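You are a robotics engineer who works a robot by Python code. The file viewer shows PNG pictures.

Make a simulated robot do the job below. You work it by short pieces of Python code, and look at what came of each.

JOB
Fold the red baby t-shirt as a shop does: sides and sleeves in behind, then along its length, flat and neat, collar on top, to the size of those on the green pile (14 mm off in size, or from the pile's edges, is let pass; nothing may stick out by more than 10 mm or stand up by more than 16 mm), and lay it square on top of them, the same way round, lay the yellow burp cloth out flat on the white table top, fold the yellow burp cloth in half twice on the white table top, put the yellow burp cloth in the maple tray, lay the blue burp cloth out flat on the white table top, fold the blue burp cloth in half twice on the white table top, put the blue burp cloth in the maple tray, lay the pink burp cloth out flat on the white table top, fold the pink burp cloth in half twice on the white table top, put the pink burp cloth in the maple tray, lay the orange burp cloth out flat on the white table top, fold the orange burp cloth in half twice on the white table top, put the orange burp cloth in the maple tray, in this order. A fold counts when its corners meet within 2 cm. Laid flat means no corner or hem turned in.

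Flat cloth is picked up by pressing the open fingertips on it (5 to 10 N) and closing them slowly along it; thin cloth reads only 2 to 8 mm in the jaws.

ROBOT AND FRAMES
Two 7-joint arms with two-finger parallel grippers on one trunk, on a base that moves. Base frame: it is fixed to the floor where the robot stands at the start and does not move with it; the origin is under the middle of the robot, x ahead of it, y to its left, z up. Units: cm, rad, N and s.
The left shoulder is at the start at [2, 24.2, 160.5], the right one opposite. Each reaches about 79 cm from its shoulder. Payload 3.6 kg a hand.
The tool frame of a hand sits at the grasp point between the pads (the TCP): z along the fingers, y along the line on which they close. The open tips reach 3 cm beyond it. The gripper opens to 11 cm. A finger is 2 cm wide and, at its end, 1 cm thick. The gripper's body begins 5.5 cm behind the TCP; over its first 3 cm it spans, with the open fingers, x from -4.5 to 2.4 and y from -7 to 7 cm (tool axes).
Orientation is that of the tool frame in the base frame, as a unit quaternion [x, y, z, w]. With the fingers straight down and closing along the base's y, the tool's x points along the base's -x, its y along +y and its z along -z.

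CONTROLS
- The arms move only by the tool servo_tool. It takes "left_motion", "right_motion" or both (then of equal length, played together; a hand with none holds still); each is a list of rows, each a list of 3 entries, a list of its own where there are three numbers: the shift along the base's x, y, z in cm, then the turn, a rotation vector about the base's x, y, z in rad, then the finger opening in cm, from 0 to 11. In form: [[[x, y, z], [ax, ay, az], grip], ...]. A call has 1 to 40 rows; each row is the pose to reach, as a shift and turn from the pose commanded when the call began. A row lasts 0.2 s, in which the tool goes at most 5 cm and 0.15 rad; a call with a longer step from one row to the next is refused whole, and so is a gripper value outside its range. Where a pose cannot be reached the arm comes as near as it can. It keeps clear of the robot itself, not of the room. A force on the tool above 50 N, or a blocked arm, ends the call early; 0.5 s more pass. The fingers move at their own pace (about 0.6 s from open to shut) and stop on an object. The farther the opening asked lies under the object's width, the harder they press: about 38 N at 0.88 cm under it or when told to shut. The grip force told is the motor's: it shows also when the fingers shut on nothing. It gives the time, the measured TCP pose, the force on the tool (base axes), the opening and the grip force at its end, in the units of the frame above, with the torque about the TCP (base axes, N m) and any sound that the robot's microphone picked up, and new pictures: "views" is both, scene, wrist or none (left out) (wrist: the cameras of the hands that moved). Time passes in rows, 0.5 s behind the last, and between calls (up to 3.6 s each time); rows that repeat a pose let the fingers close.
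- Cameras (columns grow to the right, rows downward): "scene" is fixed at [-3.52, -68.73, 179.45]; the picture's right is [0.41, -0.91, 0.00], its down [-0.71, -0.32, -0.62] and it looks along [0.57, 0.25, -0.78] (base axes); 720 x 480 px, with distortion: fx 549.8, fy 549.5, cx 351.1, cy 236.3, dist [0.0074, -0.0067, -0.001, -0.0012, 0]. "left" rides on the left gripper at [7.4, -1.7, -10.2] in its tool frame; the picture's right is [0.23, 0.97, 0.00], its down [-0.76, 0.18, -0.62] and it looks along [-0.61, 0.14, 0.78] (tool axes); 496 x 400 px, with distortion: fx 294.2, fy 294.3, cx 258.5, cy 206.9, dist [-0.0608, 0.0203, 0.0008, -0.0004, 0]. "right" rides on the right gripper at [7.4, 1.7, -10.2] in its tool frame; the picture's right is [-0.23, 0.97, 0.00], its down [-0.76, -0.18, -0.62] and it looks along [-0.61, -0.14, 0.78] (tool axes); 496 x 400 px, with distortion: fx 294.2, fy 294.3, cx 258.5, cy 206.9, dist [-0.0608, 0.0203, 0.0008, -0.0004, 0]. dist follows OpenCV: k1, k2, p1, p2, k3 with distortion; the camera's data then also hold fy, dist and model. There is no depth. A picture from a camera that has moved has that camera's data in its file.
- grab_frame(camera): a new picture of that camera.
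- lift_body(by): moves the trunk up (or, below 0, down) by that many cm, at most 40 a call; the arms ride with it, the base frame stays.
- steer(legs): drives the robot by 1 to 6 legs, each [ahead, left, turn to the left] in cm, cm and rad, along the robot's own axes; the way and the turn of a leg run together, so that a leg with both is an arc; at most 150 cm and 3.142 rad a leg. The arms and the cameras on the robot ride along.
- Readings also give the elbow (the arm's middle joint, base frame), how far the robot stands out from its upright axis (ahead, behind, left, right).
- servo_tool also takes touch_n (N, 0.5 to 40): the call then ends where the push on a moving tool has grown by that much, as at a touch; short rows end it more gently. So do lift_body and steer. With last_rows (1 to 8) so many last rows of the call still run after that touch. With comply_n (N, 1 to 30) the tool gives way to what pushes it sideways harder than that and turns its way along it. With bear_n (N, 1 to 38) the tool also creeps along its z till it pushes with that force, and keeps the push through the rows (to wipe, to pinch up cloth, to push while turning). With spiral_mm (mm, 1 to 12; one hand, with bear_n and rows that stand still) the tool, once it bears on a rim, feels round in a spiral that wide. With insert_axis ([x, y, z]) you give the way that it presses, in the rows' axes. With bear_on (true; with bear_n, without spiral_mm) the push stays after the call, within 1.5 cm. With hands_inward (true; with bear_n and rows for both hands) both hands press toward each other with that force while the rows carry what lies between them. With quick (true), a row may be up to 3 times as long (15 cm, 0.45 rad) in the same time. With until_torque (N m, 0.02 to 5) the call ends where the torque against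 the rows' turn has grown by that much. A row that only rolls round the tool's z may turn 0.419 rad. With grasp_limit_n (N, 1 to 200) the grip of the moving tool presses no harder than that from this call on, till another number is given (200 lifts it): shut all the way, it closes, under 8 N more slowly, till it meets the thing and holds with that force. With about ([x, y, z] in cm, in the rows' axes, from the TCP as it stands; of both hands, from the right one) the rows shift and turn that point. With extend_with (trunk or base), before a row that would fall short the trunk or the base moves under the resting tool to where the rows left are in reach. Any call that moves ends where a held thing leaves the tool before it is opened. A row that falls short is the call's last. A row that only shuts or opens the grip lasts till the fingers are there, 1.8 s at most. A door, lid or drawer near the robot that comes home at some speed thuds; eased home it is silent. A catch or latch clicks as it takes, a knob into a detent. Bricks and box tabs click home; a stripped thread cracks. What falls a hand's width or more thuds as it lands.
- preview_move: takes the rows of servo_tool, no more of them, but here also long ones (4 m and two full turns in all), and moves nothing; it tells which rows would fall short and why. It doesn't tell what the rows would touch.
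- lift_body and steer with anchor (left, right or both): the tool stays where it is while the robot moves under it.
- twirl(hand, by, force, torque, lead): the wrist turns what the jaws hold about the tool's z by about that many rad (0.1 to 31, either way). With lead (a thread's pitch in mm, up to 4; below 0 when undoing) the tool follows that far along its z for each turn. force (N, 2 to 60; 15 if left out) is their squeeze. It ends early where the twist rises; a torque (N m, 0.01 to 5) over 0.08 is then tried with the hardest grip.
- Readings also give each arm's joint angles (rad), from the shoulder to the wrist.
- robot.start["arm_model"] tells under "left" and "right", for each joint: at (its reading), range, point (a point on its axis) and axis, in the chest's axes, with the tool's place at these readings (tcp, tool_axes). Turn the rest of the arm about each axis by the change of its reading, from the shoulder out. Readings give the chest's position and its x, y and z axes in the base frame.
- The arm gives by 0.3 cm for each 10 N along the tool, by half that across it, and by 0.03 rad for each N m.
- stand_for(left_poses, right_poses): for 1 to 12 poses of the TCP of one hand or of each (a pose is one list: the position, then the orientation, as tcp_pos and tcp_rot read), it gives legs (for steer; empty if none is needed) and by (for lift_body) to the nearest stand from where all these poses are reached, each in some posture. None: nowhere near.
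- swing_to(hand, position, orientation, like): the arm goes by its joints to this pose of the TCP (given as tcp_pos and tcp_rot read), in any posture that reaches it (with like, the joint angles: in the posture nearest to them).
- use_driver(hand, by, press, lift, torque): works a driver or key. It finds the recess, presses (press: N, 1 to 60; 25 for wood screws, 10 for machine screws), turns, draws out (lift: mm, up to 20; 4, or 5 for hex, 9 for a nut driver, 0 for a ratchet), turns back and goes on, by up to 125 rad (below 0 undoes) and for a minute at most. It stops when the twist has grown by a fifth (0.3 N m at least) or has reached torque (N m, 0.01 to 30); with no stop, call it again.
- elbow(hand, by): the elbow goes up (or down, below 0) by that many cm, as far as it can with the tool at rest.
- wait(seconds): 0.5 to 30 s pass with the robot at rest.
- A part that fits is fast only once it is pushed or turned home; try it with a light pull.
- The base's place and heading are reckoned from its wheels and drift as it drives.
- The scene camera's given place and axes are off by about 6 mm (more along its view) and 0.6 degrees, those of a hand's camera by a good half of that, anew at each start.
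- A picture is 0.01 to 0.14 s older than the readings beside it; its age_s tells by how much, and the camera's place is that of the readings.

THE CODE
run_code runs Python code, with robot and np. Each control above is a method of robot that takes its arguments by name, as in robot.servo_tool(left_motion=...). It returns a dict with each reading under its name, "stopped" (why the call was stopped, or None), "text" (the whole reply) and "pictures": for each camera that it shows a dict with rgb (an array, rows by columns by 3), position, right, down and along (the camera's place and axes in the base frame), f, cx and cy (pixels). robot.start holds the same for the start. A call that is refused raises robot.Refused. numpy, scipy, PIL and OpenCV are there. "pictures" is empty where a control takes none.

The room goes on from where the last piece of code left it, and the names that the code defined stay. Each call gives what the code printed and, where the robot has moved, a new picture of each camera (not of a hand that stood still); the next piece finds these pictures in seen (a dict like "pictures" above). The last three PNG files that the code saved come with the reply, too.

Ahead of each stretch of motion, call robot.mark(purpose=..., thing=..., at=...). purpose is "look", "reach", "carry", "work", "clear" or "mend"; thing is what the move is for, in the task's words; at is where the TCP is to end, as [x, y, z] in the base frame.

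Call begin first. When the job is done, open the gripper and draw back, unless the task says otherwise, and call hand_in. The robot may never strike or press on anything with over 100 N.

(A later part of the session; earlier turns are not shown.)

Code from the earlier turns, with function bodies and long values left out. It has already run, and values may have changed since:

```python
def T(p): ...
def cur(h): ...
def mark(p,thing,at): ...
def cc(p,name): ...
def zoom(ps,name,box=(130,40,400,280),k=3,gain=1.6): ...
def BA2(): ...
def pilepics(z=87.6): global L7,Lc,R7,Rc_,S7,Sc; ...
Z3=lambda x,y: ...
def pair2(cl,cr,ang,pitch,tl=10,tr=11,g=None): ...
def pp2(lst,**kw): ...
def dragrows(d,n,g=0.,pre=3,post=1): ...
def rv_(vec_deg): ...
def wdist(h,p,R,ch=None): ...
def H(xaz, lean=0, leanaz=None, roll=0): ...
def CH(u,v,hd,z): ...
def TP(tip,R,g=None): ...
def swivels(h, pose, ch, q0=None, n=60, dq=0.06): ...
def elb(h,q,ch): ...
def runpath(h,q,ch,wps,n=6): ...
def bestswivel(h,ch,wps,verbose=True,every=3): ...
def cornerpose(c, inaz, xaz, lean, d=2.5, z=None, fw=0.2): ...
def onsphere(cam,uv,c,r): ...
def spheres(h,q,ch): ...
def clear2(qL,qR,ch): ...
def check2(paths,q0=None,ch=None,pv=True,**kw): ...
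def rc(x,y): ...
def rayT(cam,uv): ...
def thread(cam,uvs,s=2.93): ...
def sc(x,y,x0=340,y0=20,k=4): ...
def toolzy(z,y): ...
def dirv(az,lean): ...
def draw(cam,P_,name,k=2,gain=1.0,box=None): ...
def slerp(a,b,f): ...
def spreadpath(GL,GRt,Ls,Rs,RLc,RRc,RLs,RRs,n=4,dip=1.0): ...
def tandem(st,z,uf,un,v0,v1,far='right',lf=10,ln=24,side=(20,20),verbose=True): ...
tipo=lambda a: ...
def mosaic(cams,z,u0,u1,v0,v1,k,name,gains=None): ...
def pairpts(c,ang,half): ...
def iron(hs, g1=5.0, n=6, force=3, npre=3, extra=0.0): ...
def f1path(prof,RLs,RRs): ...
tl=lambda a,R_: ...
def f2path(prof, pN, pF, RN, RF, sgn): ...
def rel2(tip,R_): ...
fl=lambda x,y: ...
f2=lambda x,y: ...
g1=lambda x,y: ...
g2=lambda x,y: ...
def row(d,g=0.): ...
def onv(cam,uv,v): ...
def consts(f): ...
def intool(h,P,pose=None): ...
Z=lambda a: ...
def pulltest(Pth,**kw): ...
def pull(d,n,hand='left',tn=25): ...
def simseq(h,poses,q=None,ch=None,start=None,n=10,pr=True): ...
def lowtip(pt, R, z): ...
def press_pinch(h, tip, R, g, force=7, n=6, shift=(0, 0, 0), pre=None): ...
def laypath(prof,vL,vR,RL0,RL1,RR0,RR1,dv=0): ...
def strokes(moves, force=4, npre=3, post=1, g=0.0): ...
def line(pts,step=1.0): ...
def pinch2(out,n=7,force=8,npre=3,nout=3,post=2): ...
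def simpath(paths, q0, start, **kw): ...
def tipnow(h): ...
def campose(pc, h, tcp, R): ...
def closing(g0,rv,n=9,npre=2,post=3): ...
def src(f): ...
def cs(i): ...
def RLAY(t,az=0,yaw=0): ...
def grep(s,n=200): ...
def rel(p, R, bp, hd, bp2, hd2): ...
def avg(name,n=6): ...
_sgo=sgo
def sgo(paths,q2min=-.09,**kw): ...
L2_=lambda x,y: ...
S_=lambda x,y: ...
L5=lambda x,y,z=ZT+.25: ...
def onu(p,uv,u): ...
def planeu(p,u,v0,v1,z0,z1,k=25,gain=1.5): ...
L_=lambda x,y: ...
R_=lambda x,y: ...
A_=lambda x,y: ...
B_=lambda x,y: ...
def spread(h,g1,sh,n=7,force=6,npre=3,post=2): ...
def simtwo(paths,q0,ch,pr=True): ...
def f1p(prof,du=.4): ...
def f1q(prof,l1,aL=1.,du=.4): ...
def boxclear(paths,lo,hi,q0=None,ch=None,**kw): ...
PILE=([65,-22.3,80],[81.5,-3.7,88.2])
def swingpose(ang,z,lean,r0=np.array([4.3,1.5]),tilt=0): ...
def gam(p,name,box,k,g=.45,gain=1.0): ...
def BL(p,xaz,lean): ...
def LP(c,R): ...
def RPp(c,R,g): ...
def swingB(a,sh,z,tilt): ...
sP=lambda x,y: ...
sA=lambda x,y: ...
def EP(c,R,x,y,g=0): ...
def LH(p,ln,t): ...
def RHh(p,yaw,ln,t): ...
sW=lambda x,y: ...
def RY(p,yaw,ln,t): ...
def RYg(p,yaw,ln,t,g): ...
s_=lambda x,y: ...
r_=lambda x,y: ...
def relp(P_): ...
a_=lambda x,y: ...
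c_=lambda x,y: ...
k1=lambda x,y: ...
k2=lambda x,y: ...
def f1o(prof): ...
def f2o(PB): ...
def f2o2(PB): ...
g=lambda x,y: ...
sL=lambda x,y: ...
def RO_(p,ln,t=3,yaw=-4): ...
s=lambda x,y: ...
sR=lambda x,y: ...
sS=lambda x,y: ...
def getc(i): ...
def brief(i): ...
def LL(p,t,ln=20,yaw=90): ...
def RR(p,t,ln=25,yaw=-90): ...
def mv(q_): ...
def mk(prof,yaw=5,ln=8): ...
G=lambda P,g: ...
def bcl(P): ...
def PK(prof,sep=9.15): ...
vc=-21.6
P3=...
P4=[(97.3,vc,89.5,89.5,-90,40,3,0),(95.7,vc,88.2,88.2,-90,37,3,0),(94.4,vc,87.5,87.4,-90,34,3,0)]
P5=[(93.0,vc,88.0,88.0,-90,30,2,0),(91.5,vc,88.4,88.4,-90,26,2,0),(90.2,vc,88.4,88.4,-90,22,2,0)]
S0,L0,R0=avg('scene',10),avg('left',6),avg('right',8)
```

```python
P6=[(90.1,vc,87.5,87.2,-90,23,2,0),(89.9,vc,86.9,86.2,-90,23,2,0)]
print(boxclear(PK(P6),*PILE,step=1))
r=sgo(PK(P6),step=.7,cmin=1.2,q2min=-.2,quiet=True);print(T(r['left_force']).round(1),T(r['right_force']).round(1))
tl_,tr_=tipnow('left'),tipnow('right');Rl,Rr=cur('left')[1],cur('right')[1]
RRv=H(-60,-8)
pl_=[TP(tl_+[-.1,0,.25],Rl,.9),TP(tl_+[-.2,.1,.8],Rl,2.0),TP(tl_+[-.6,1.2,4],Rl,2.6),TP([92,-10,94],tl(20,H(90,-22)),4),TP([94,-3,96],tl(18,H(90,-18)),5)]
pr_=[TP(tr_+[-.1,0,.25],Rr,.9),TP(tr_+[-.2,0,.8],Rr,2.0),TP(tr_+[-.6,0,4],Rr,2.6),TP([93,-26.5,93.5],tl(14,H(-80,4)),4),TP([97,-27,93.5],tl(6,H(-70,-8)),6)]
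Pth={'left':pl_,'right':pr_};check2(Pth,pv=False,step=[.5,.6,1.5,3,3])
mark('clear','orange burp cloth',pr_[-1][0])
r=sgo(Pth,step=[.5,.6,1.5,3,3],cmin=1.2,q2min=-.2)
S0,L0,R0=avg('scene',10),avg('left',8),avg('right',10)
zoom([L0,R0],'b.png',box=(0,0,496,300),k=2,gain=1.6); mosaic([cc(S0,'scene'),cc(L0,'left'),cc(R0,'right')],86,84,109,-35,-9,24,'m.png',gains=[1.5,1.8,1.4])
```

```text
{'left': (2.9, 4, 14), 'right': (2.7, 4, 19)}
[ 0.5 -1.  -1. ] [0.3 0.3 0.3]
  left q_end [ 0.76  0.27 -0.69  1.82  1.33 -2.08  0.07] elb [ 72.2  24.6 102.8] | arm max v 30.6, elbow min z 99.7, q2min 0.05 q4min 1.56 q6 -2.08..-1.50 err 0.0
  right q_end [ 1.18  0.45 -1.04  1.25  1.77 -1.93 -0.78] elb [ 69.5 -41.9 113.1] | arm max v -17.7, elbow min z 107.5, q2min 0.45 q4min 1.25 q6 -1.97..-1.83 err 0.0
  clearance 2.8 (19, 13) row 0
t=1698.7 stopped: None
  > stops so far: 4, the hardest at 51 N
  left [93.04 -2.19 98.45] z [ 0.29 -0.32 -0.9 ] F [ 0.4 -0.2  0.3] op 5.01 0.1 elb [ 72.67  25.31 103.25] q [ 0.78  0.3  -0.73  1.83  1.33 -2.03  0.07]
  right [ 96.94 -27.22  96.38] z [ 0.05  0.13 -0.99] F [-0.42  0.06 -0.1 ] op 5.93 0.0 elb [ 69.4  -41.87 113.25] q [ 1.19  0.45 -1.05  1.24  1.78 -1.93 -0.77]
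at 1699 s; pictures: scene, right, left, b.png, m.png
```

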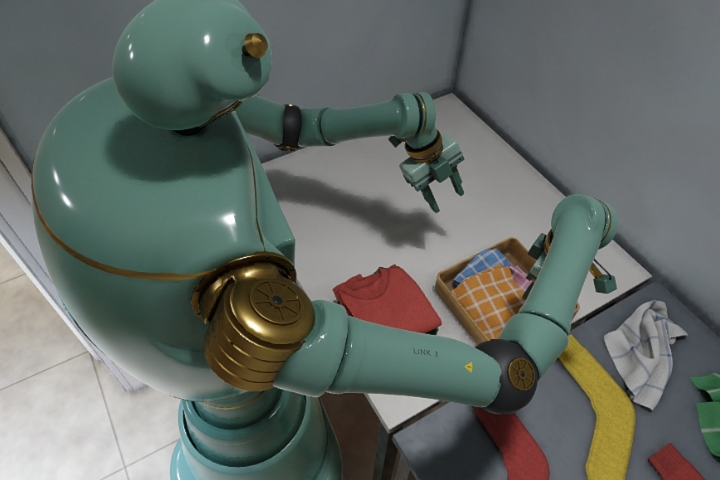

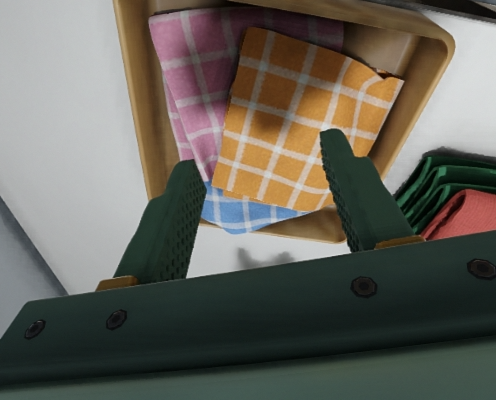

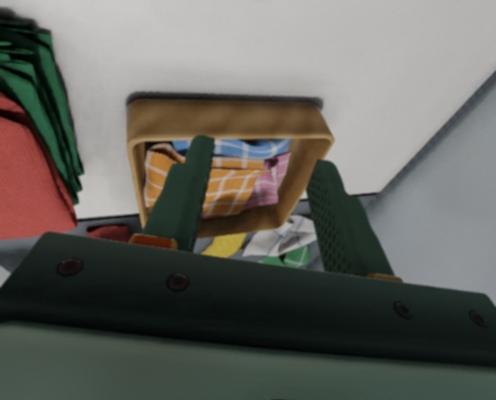

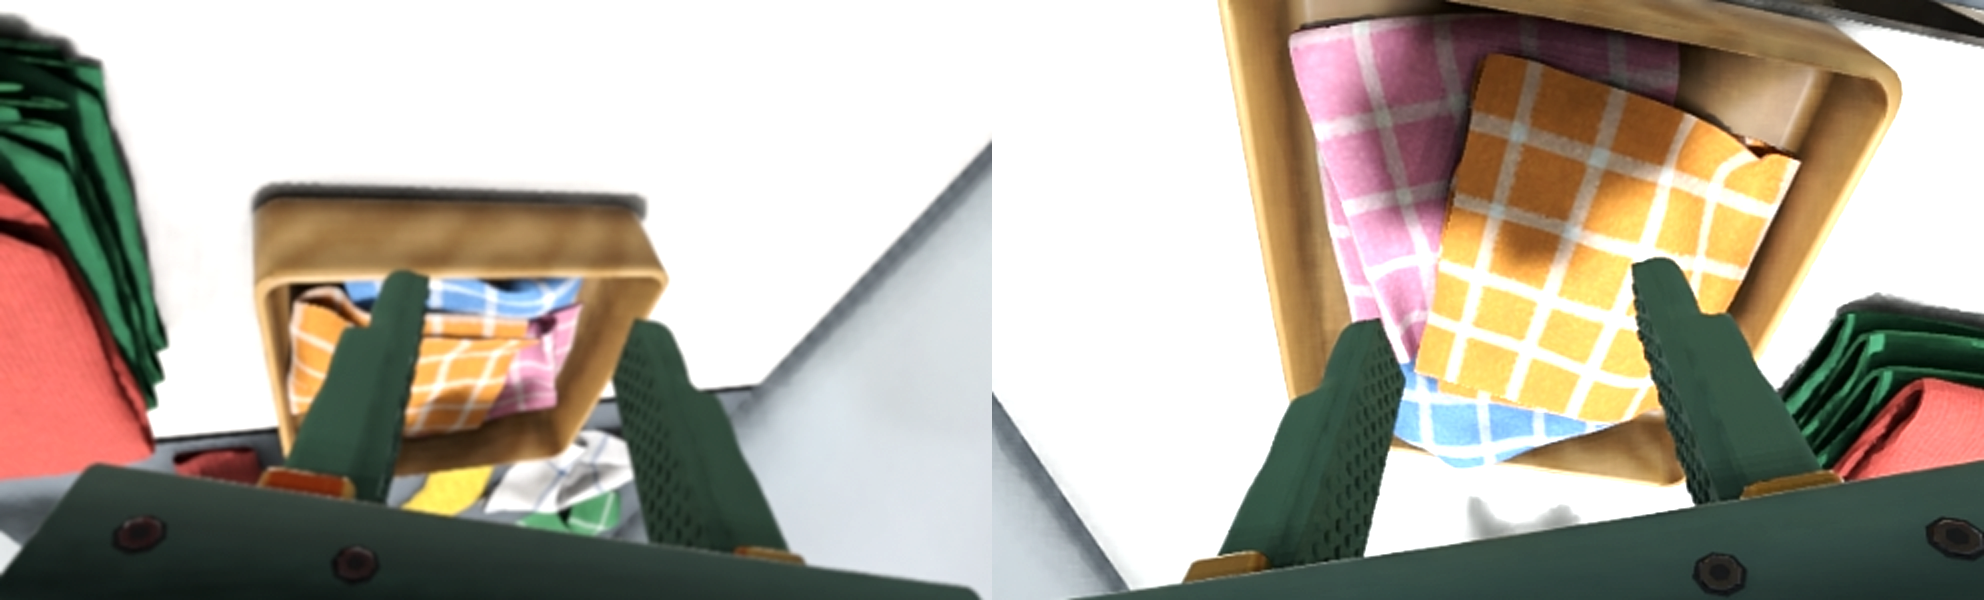

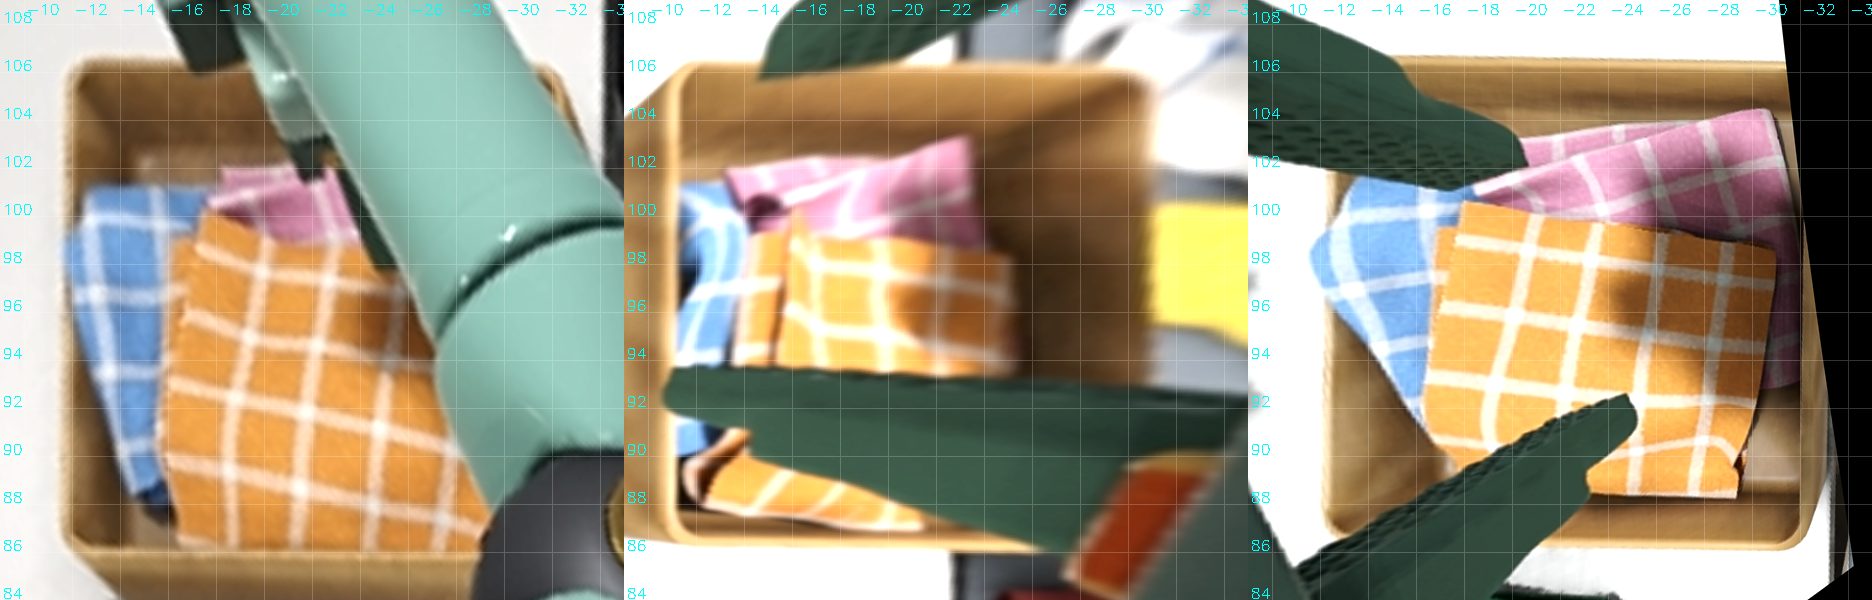

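```python
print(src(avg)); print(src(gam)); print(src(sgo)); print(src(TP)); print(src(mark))
print(tipnow('left'), tipnow('right'))
R0=avg('right',4); S0=avg('scene',4)
gam(R0,'a.png',(200,0,320,90),8,g=.5)
gam(R0,'b.png',(0,0,496,400),2,g=.7)
gam(S0,'c.png',(0,0,720,480),1.5,g=.8) if False else None
```

```text
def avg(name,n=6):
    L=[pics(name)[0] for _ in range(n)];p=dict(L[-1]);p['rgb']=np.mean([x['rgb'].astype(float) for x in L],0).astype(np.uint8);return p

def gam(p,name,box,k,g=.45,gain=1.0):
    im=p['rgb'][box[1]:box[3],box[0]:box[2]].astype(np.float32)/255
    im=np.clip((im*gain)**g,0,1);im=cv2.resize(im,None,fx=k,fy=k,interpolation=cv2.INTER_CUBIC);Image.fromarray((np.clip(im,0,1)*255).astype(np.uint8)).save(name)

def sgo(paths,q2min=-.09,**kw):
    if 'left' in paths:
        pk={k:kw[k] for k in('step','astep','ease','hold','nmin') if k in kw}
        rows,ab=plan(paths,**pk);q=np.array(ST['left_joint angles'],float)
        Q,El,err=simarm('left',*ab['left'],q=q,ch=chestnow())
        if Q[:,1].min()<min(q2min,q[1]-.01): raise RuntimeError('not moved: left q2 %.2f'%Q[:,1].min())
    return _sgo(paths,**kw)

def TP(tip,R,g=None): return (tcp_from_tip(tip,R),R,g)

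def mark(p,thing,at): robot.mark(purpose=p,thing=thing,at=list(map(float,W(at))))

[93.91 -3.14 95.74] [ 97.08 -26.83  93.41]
at 1699 s; pictures: a.png, b.png
```

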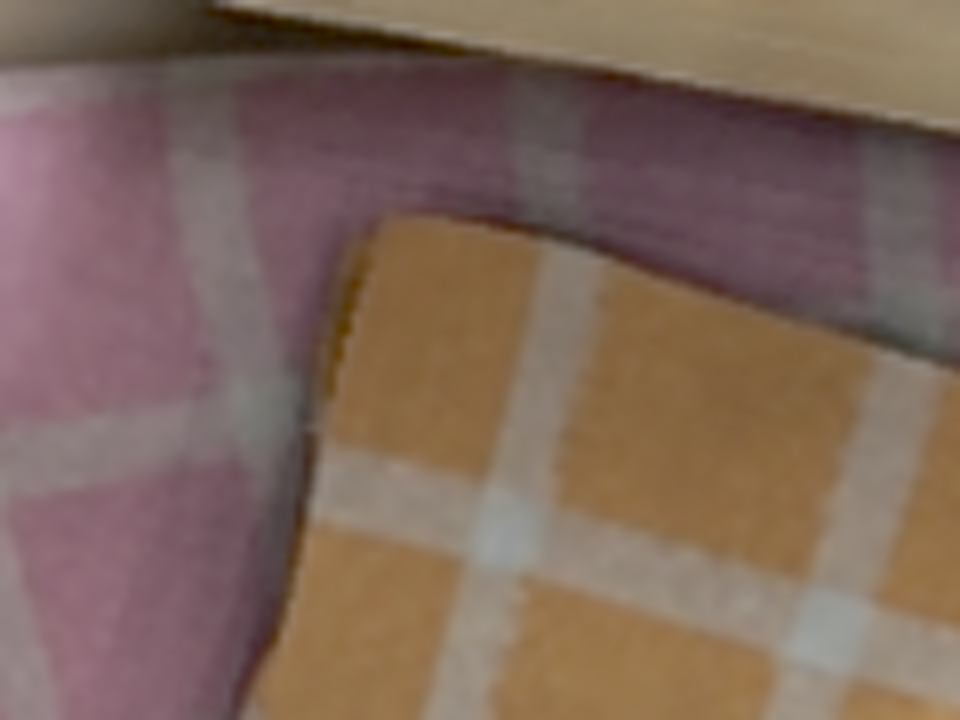

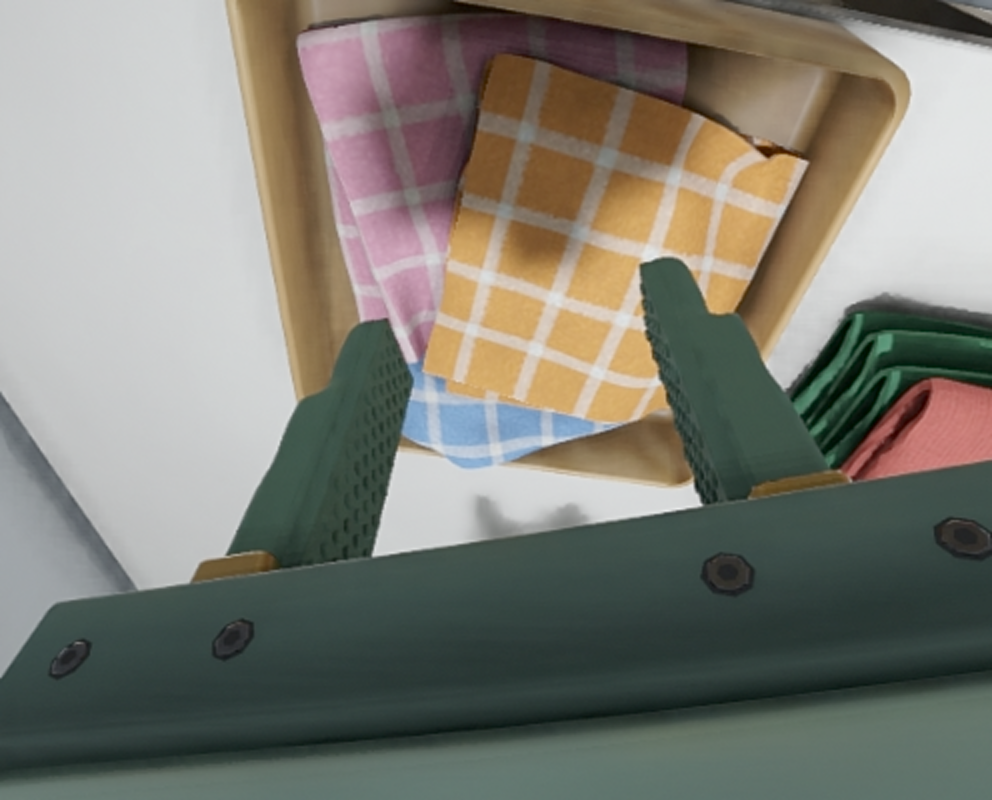

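```python
L0=avg('left',4)
gam(L0,'a.png',(0,0,496,400),2,g=.7)
gam(S0,'c.png',(0,0,720,480),2,g=.8)
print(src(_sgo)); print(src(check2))
print(cur('left'),cur('right'))
```

```text
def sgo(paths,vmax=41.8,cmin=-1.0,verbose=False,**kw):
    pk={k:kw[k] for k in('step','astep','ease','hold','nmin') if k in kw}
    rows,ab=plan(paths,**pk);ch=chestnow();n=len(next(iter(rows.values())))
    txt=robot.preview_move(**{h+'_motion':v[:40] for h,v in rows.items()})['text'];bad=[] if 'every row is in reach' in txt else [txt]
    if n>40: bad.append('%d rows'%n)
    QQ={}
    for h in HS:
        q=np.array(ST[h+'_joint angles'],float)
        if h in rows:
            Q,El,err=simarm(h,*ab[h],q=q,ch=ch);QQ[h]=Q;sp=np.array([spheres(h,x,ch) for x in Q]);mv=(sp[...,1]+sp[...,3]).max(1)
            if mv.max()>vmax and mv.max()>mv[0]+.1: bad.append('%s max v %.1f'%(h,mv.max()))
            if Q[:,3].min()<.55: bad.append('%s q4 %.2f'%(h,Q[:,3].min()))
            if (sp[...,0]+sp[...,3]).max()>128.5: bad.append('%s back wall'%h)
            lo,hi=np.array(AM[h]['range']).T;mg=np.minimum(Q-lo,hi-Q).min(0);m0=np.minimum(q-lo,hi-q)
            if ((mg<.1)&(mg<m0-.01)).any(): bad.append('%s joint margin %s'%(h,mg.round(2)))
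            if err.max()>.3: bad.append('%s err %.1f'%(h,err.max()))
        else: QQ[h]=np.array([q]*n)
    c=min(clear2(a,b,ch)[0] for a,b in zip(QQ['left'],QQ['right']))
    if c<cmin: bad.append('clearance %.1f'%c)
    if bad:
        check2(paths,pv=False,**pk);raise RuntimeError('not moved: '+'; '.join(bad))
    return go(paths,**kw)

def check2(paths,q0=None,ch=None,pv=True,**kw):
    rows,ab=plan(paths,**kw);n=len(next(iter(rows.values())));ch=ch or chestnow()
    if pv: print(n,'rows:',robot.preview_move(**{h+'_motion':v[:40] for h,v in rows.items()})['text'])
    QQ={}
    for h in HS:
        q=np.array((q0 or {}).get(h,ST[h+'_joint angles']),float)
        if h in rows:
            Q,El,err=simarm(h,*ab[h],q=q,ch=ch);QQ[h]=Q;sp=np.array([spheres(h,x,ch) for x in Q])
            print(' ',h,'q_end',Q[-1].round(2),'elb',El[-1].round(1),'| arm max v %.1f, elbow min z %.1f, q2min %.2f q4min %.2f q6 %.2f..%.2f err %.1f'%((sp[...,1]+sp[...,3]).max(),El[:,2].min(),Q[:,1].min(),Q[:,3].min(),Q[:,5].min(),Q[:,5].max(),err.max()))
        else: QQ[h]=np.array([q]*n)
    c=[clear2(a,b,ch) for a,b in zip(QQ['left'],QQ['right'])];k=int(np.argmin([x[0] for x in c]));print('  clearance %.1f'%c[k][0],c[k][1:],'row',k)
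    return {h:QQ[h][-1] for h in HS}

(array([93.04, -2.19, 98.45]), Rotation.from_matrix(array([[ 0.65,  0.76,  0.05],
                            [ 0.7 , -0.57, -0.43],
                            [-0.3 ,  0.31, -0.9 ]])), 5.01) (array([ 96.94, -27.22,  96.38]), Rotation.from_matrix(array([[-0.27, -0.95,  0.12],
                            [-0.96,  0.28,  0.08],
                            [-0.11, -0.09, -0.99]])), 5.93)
at 1699 s; pictures: a.png, c.png
```

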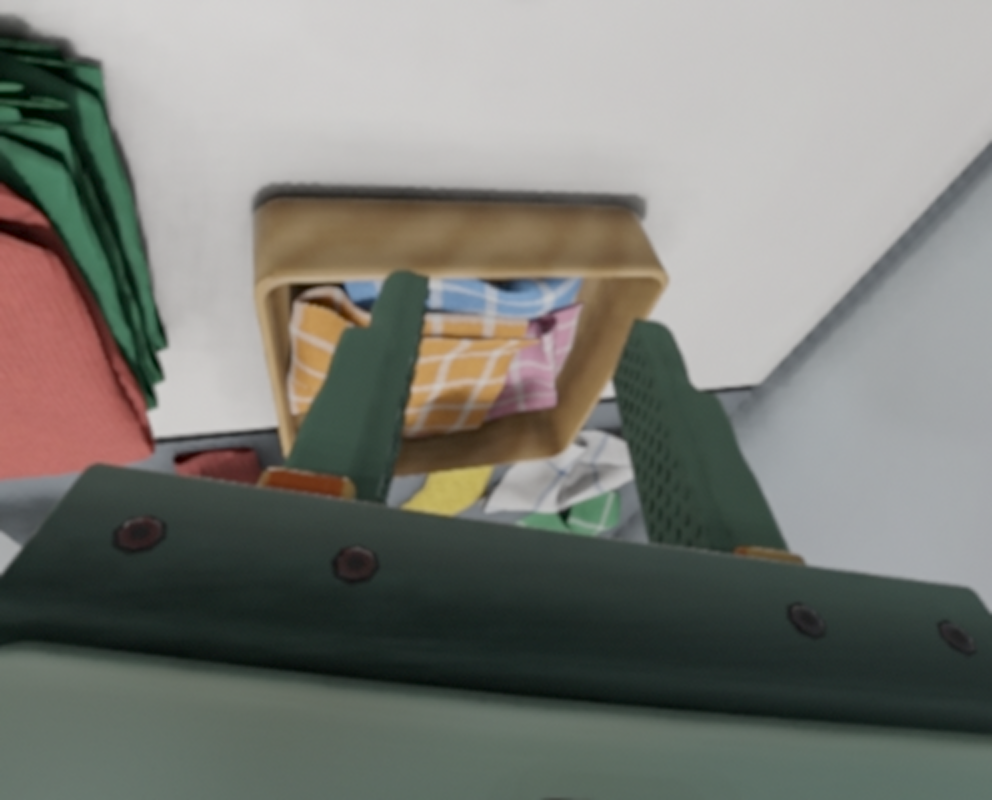

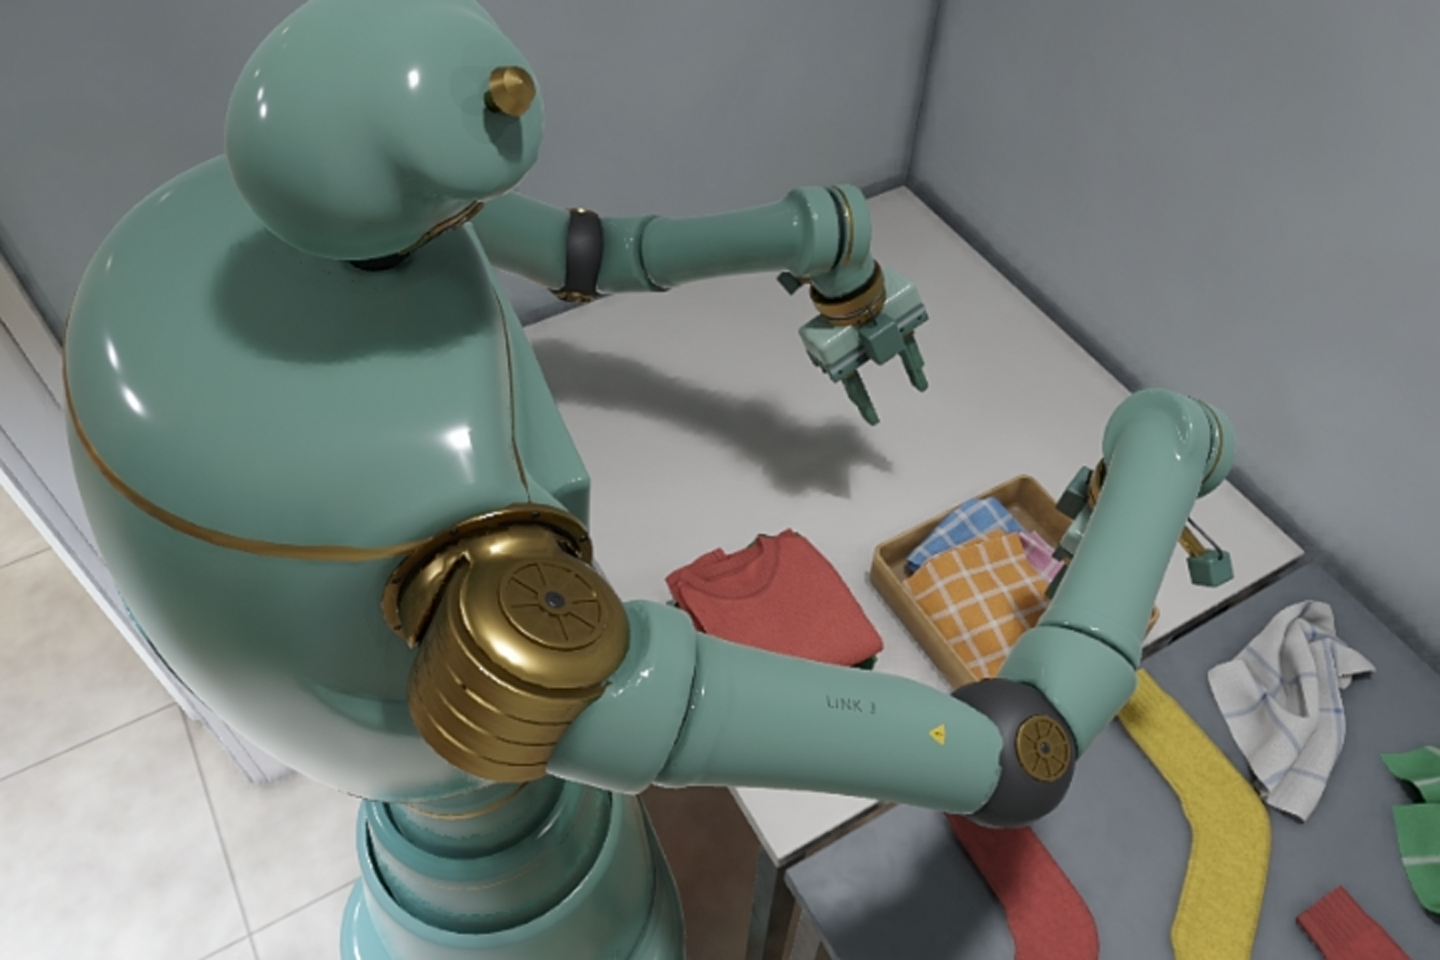

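```python
Rl=cur('left')[1];Rr=cur('right')[1]
paths={'left':[TP([91,2,108],Rl,8)],'right':[TP([93,-28,108],Rr,8)]}
check2(paths)
mark('clear','orange burp cloth',paths['right'][0][0])
r=sgo(paths,step=3)
print(tipnow('left'),tipnow('right'))
R0=avg('right',4); S0=avg('scene',4);L0=avg('left',4)
gam(R0,'b.png',(0,0,496,400),2,g=.7)
gam(S0,'c.png',(300,200,620,380),4,g=.8)
```

```text
6 rows: every row is in reach
  left q_end [ 1.04  0.51 -0.71  2.07  1.9  -2.33  0.48] elb [ 76.7  30.9 110.7] | arm max v 36.9, elbow min z 103.6, q2min 0.32 q4min 1.85 q6 -2.33..-2.07 err 0.0
  right q_end [ 1.45  0.61 -1.11  1.52  2.23 -2.22 -0.41] elb [ 69.1 -46.4 121.1] | arm max v -22.0, elbow min z 113.7, q2min 0.46 q4min 1.27 q6 -2.22..-1.96 err 0.0
  clearance 18.6 (19, 13) row 0
t=1701.0 stopped: None
  > stops so far: 4, the hardest at 51 N
  left [ 90.16   3.1  110.93] z [ 0.29 -0.32 -0.9 ] F [ 0.66  0.62 -1.  ] op 8.02 0.0 elb [ 76.83  31.17 111.07] q [ 1.04  0.52 -0.71  2.08  1.91 -2.33  0.48]
  right [ 92.81 -28.53 110.83] z [ 0.05  0.12 -0.99] F [ 0.44 -0.42 -0.1 ] op 7.94 0.0 elb [ 68.99 -46.9  121.35] q [ 1.46  0.62 -1.12  1.54  2.23 -2.21 -0.41]
[ 91.03   2.15 108.22] [ 92.96 -28.16 107.86]
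at 1701 s; pictures: scene, right, left, b.png, c.png
```

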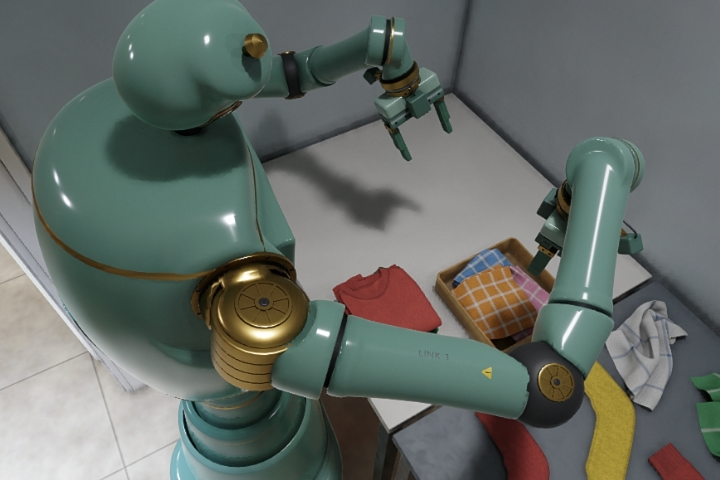

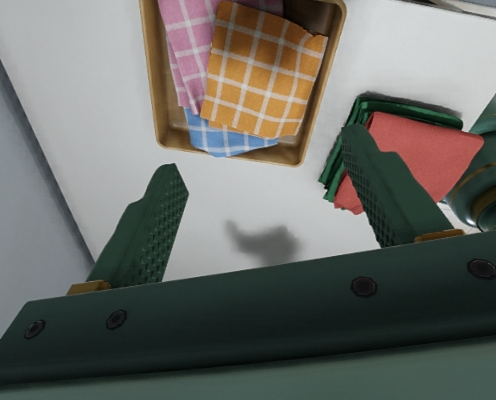

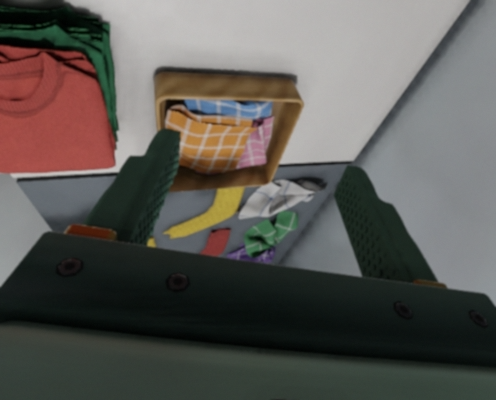

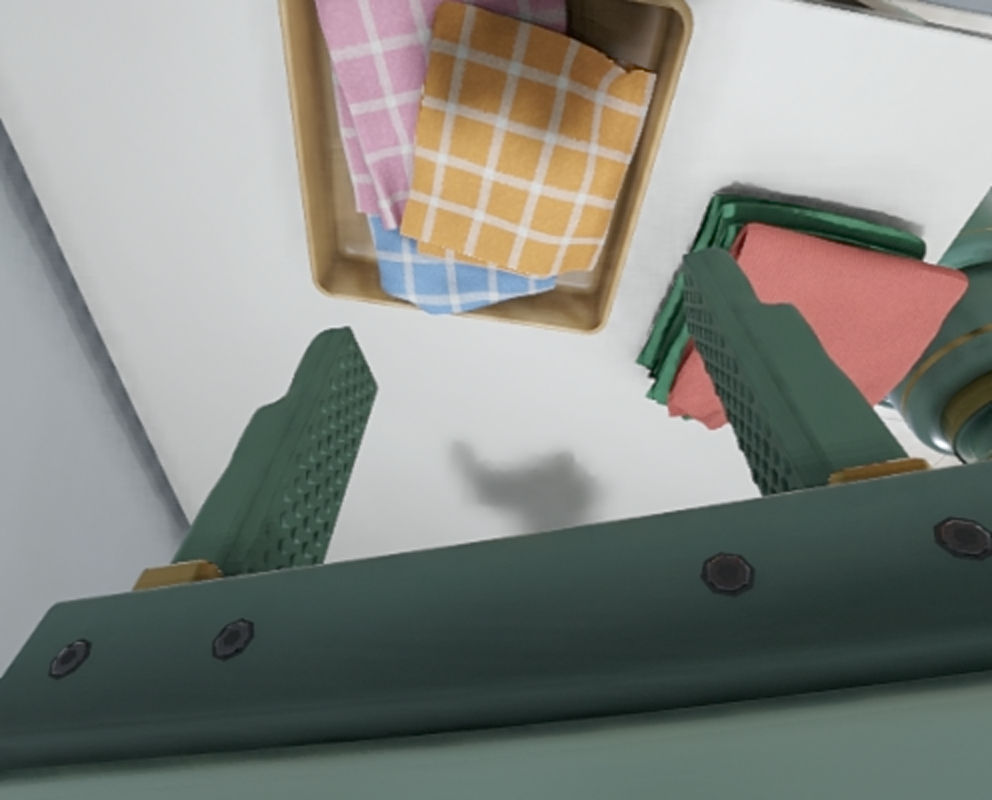

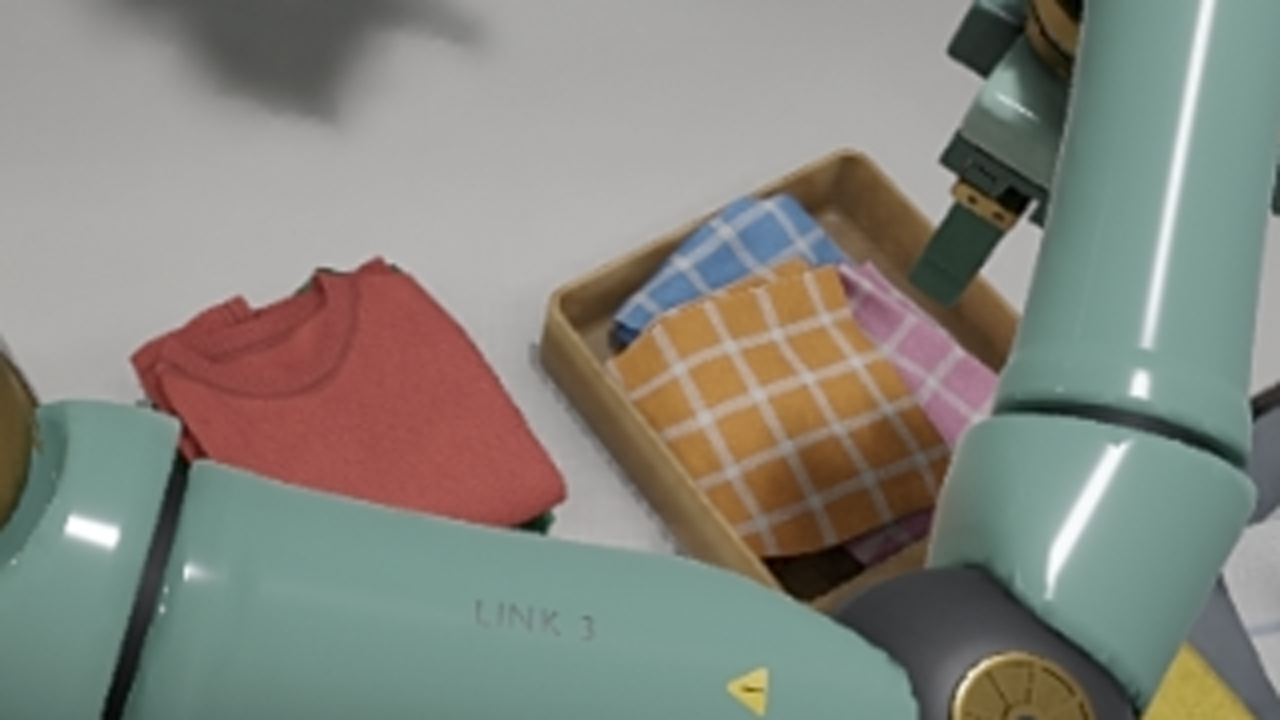

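```python
print(tipnow('left'),tipnow('right'),cur('left')[2],cur('right')[2])
S0=avg('scene',2)
gam(S0,'c.png',(300,200,620,380),3,g=.8)
```

```text
[ 91.03   2.15 108.22] [ 92.96 -28.16 107.86] 8.02 7.94
at 1701 s; pictures: c.png
```

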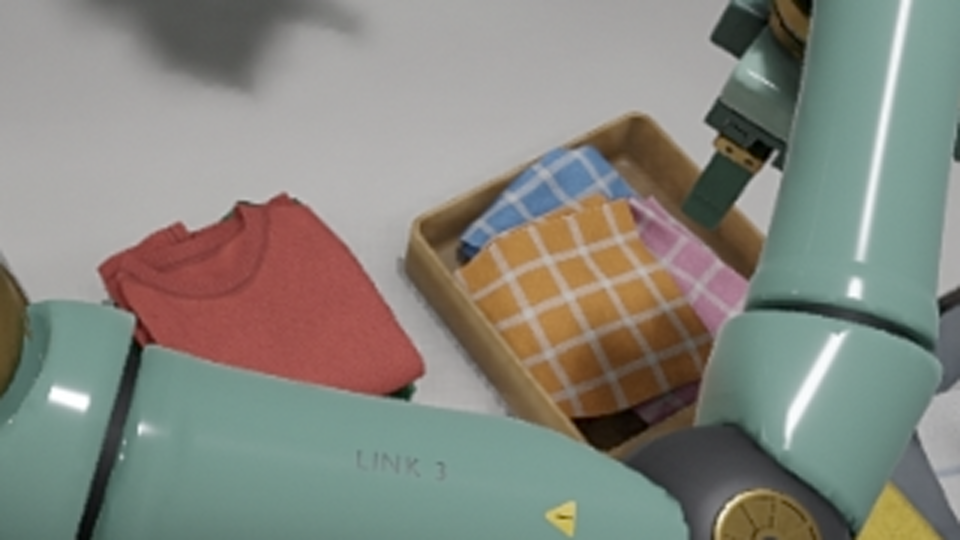

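Request:
hand_in()

```text
Handed in.
```

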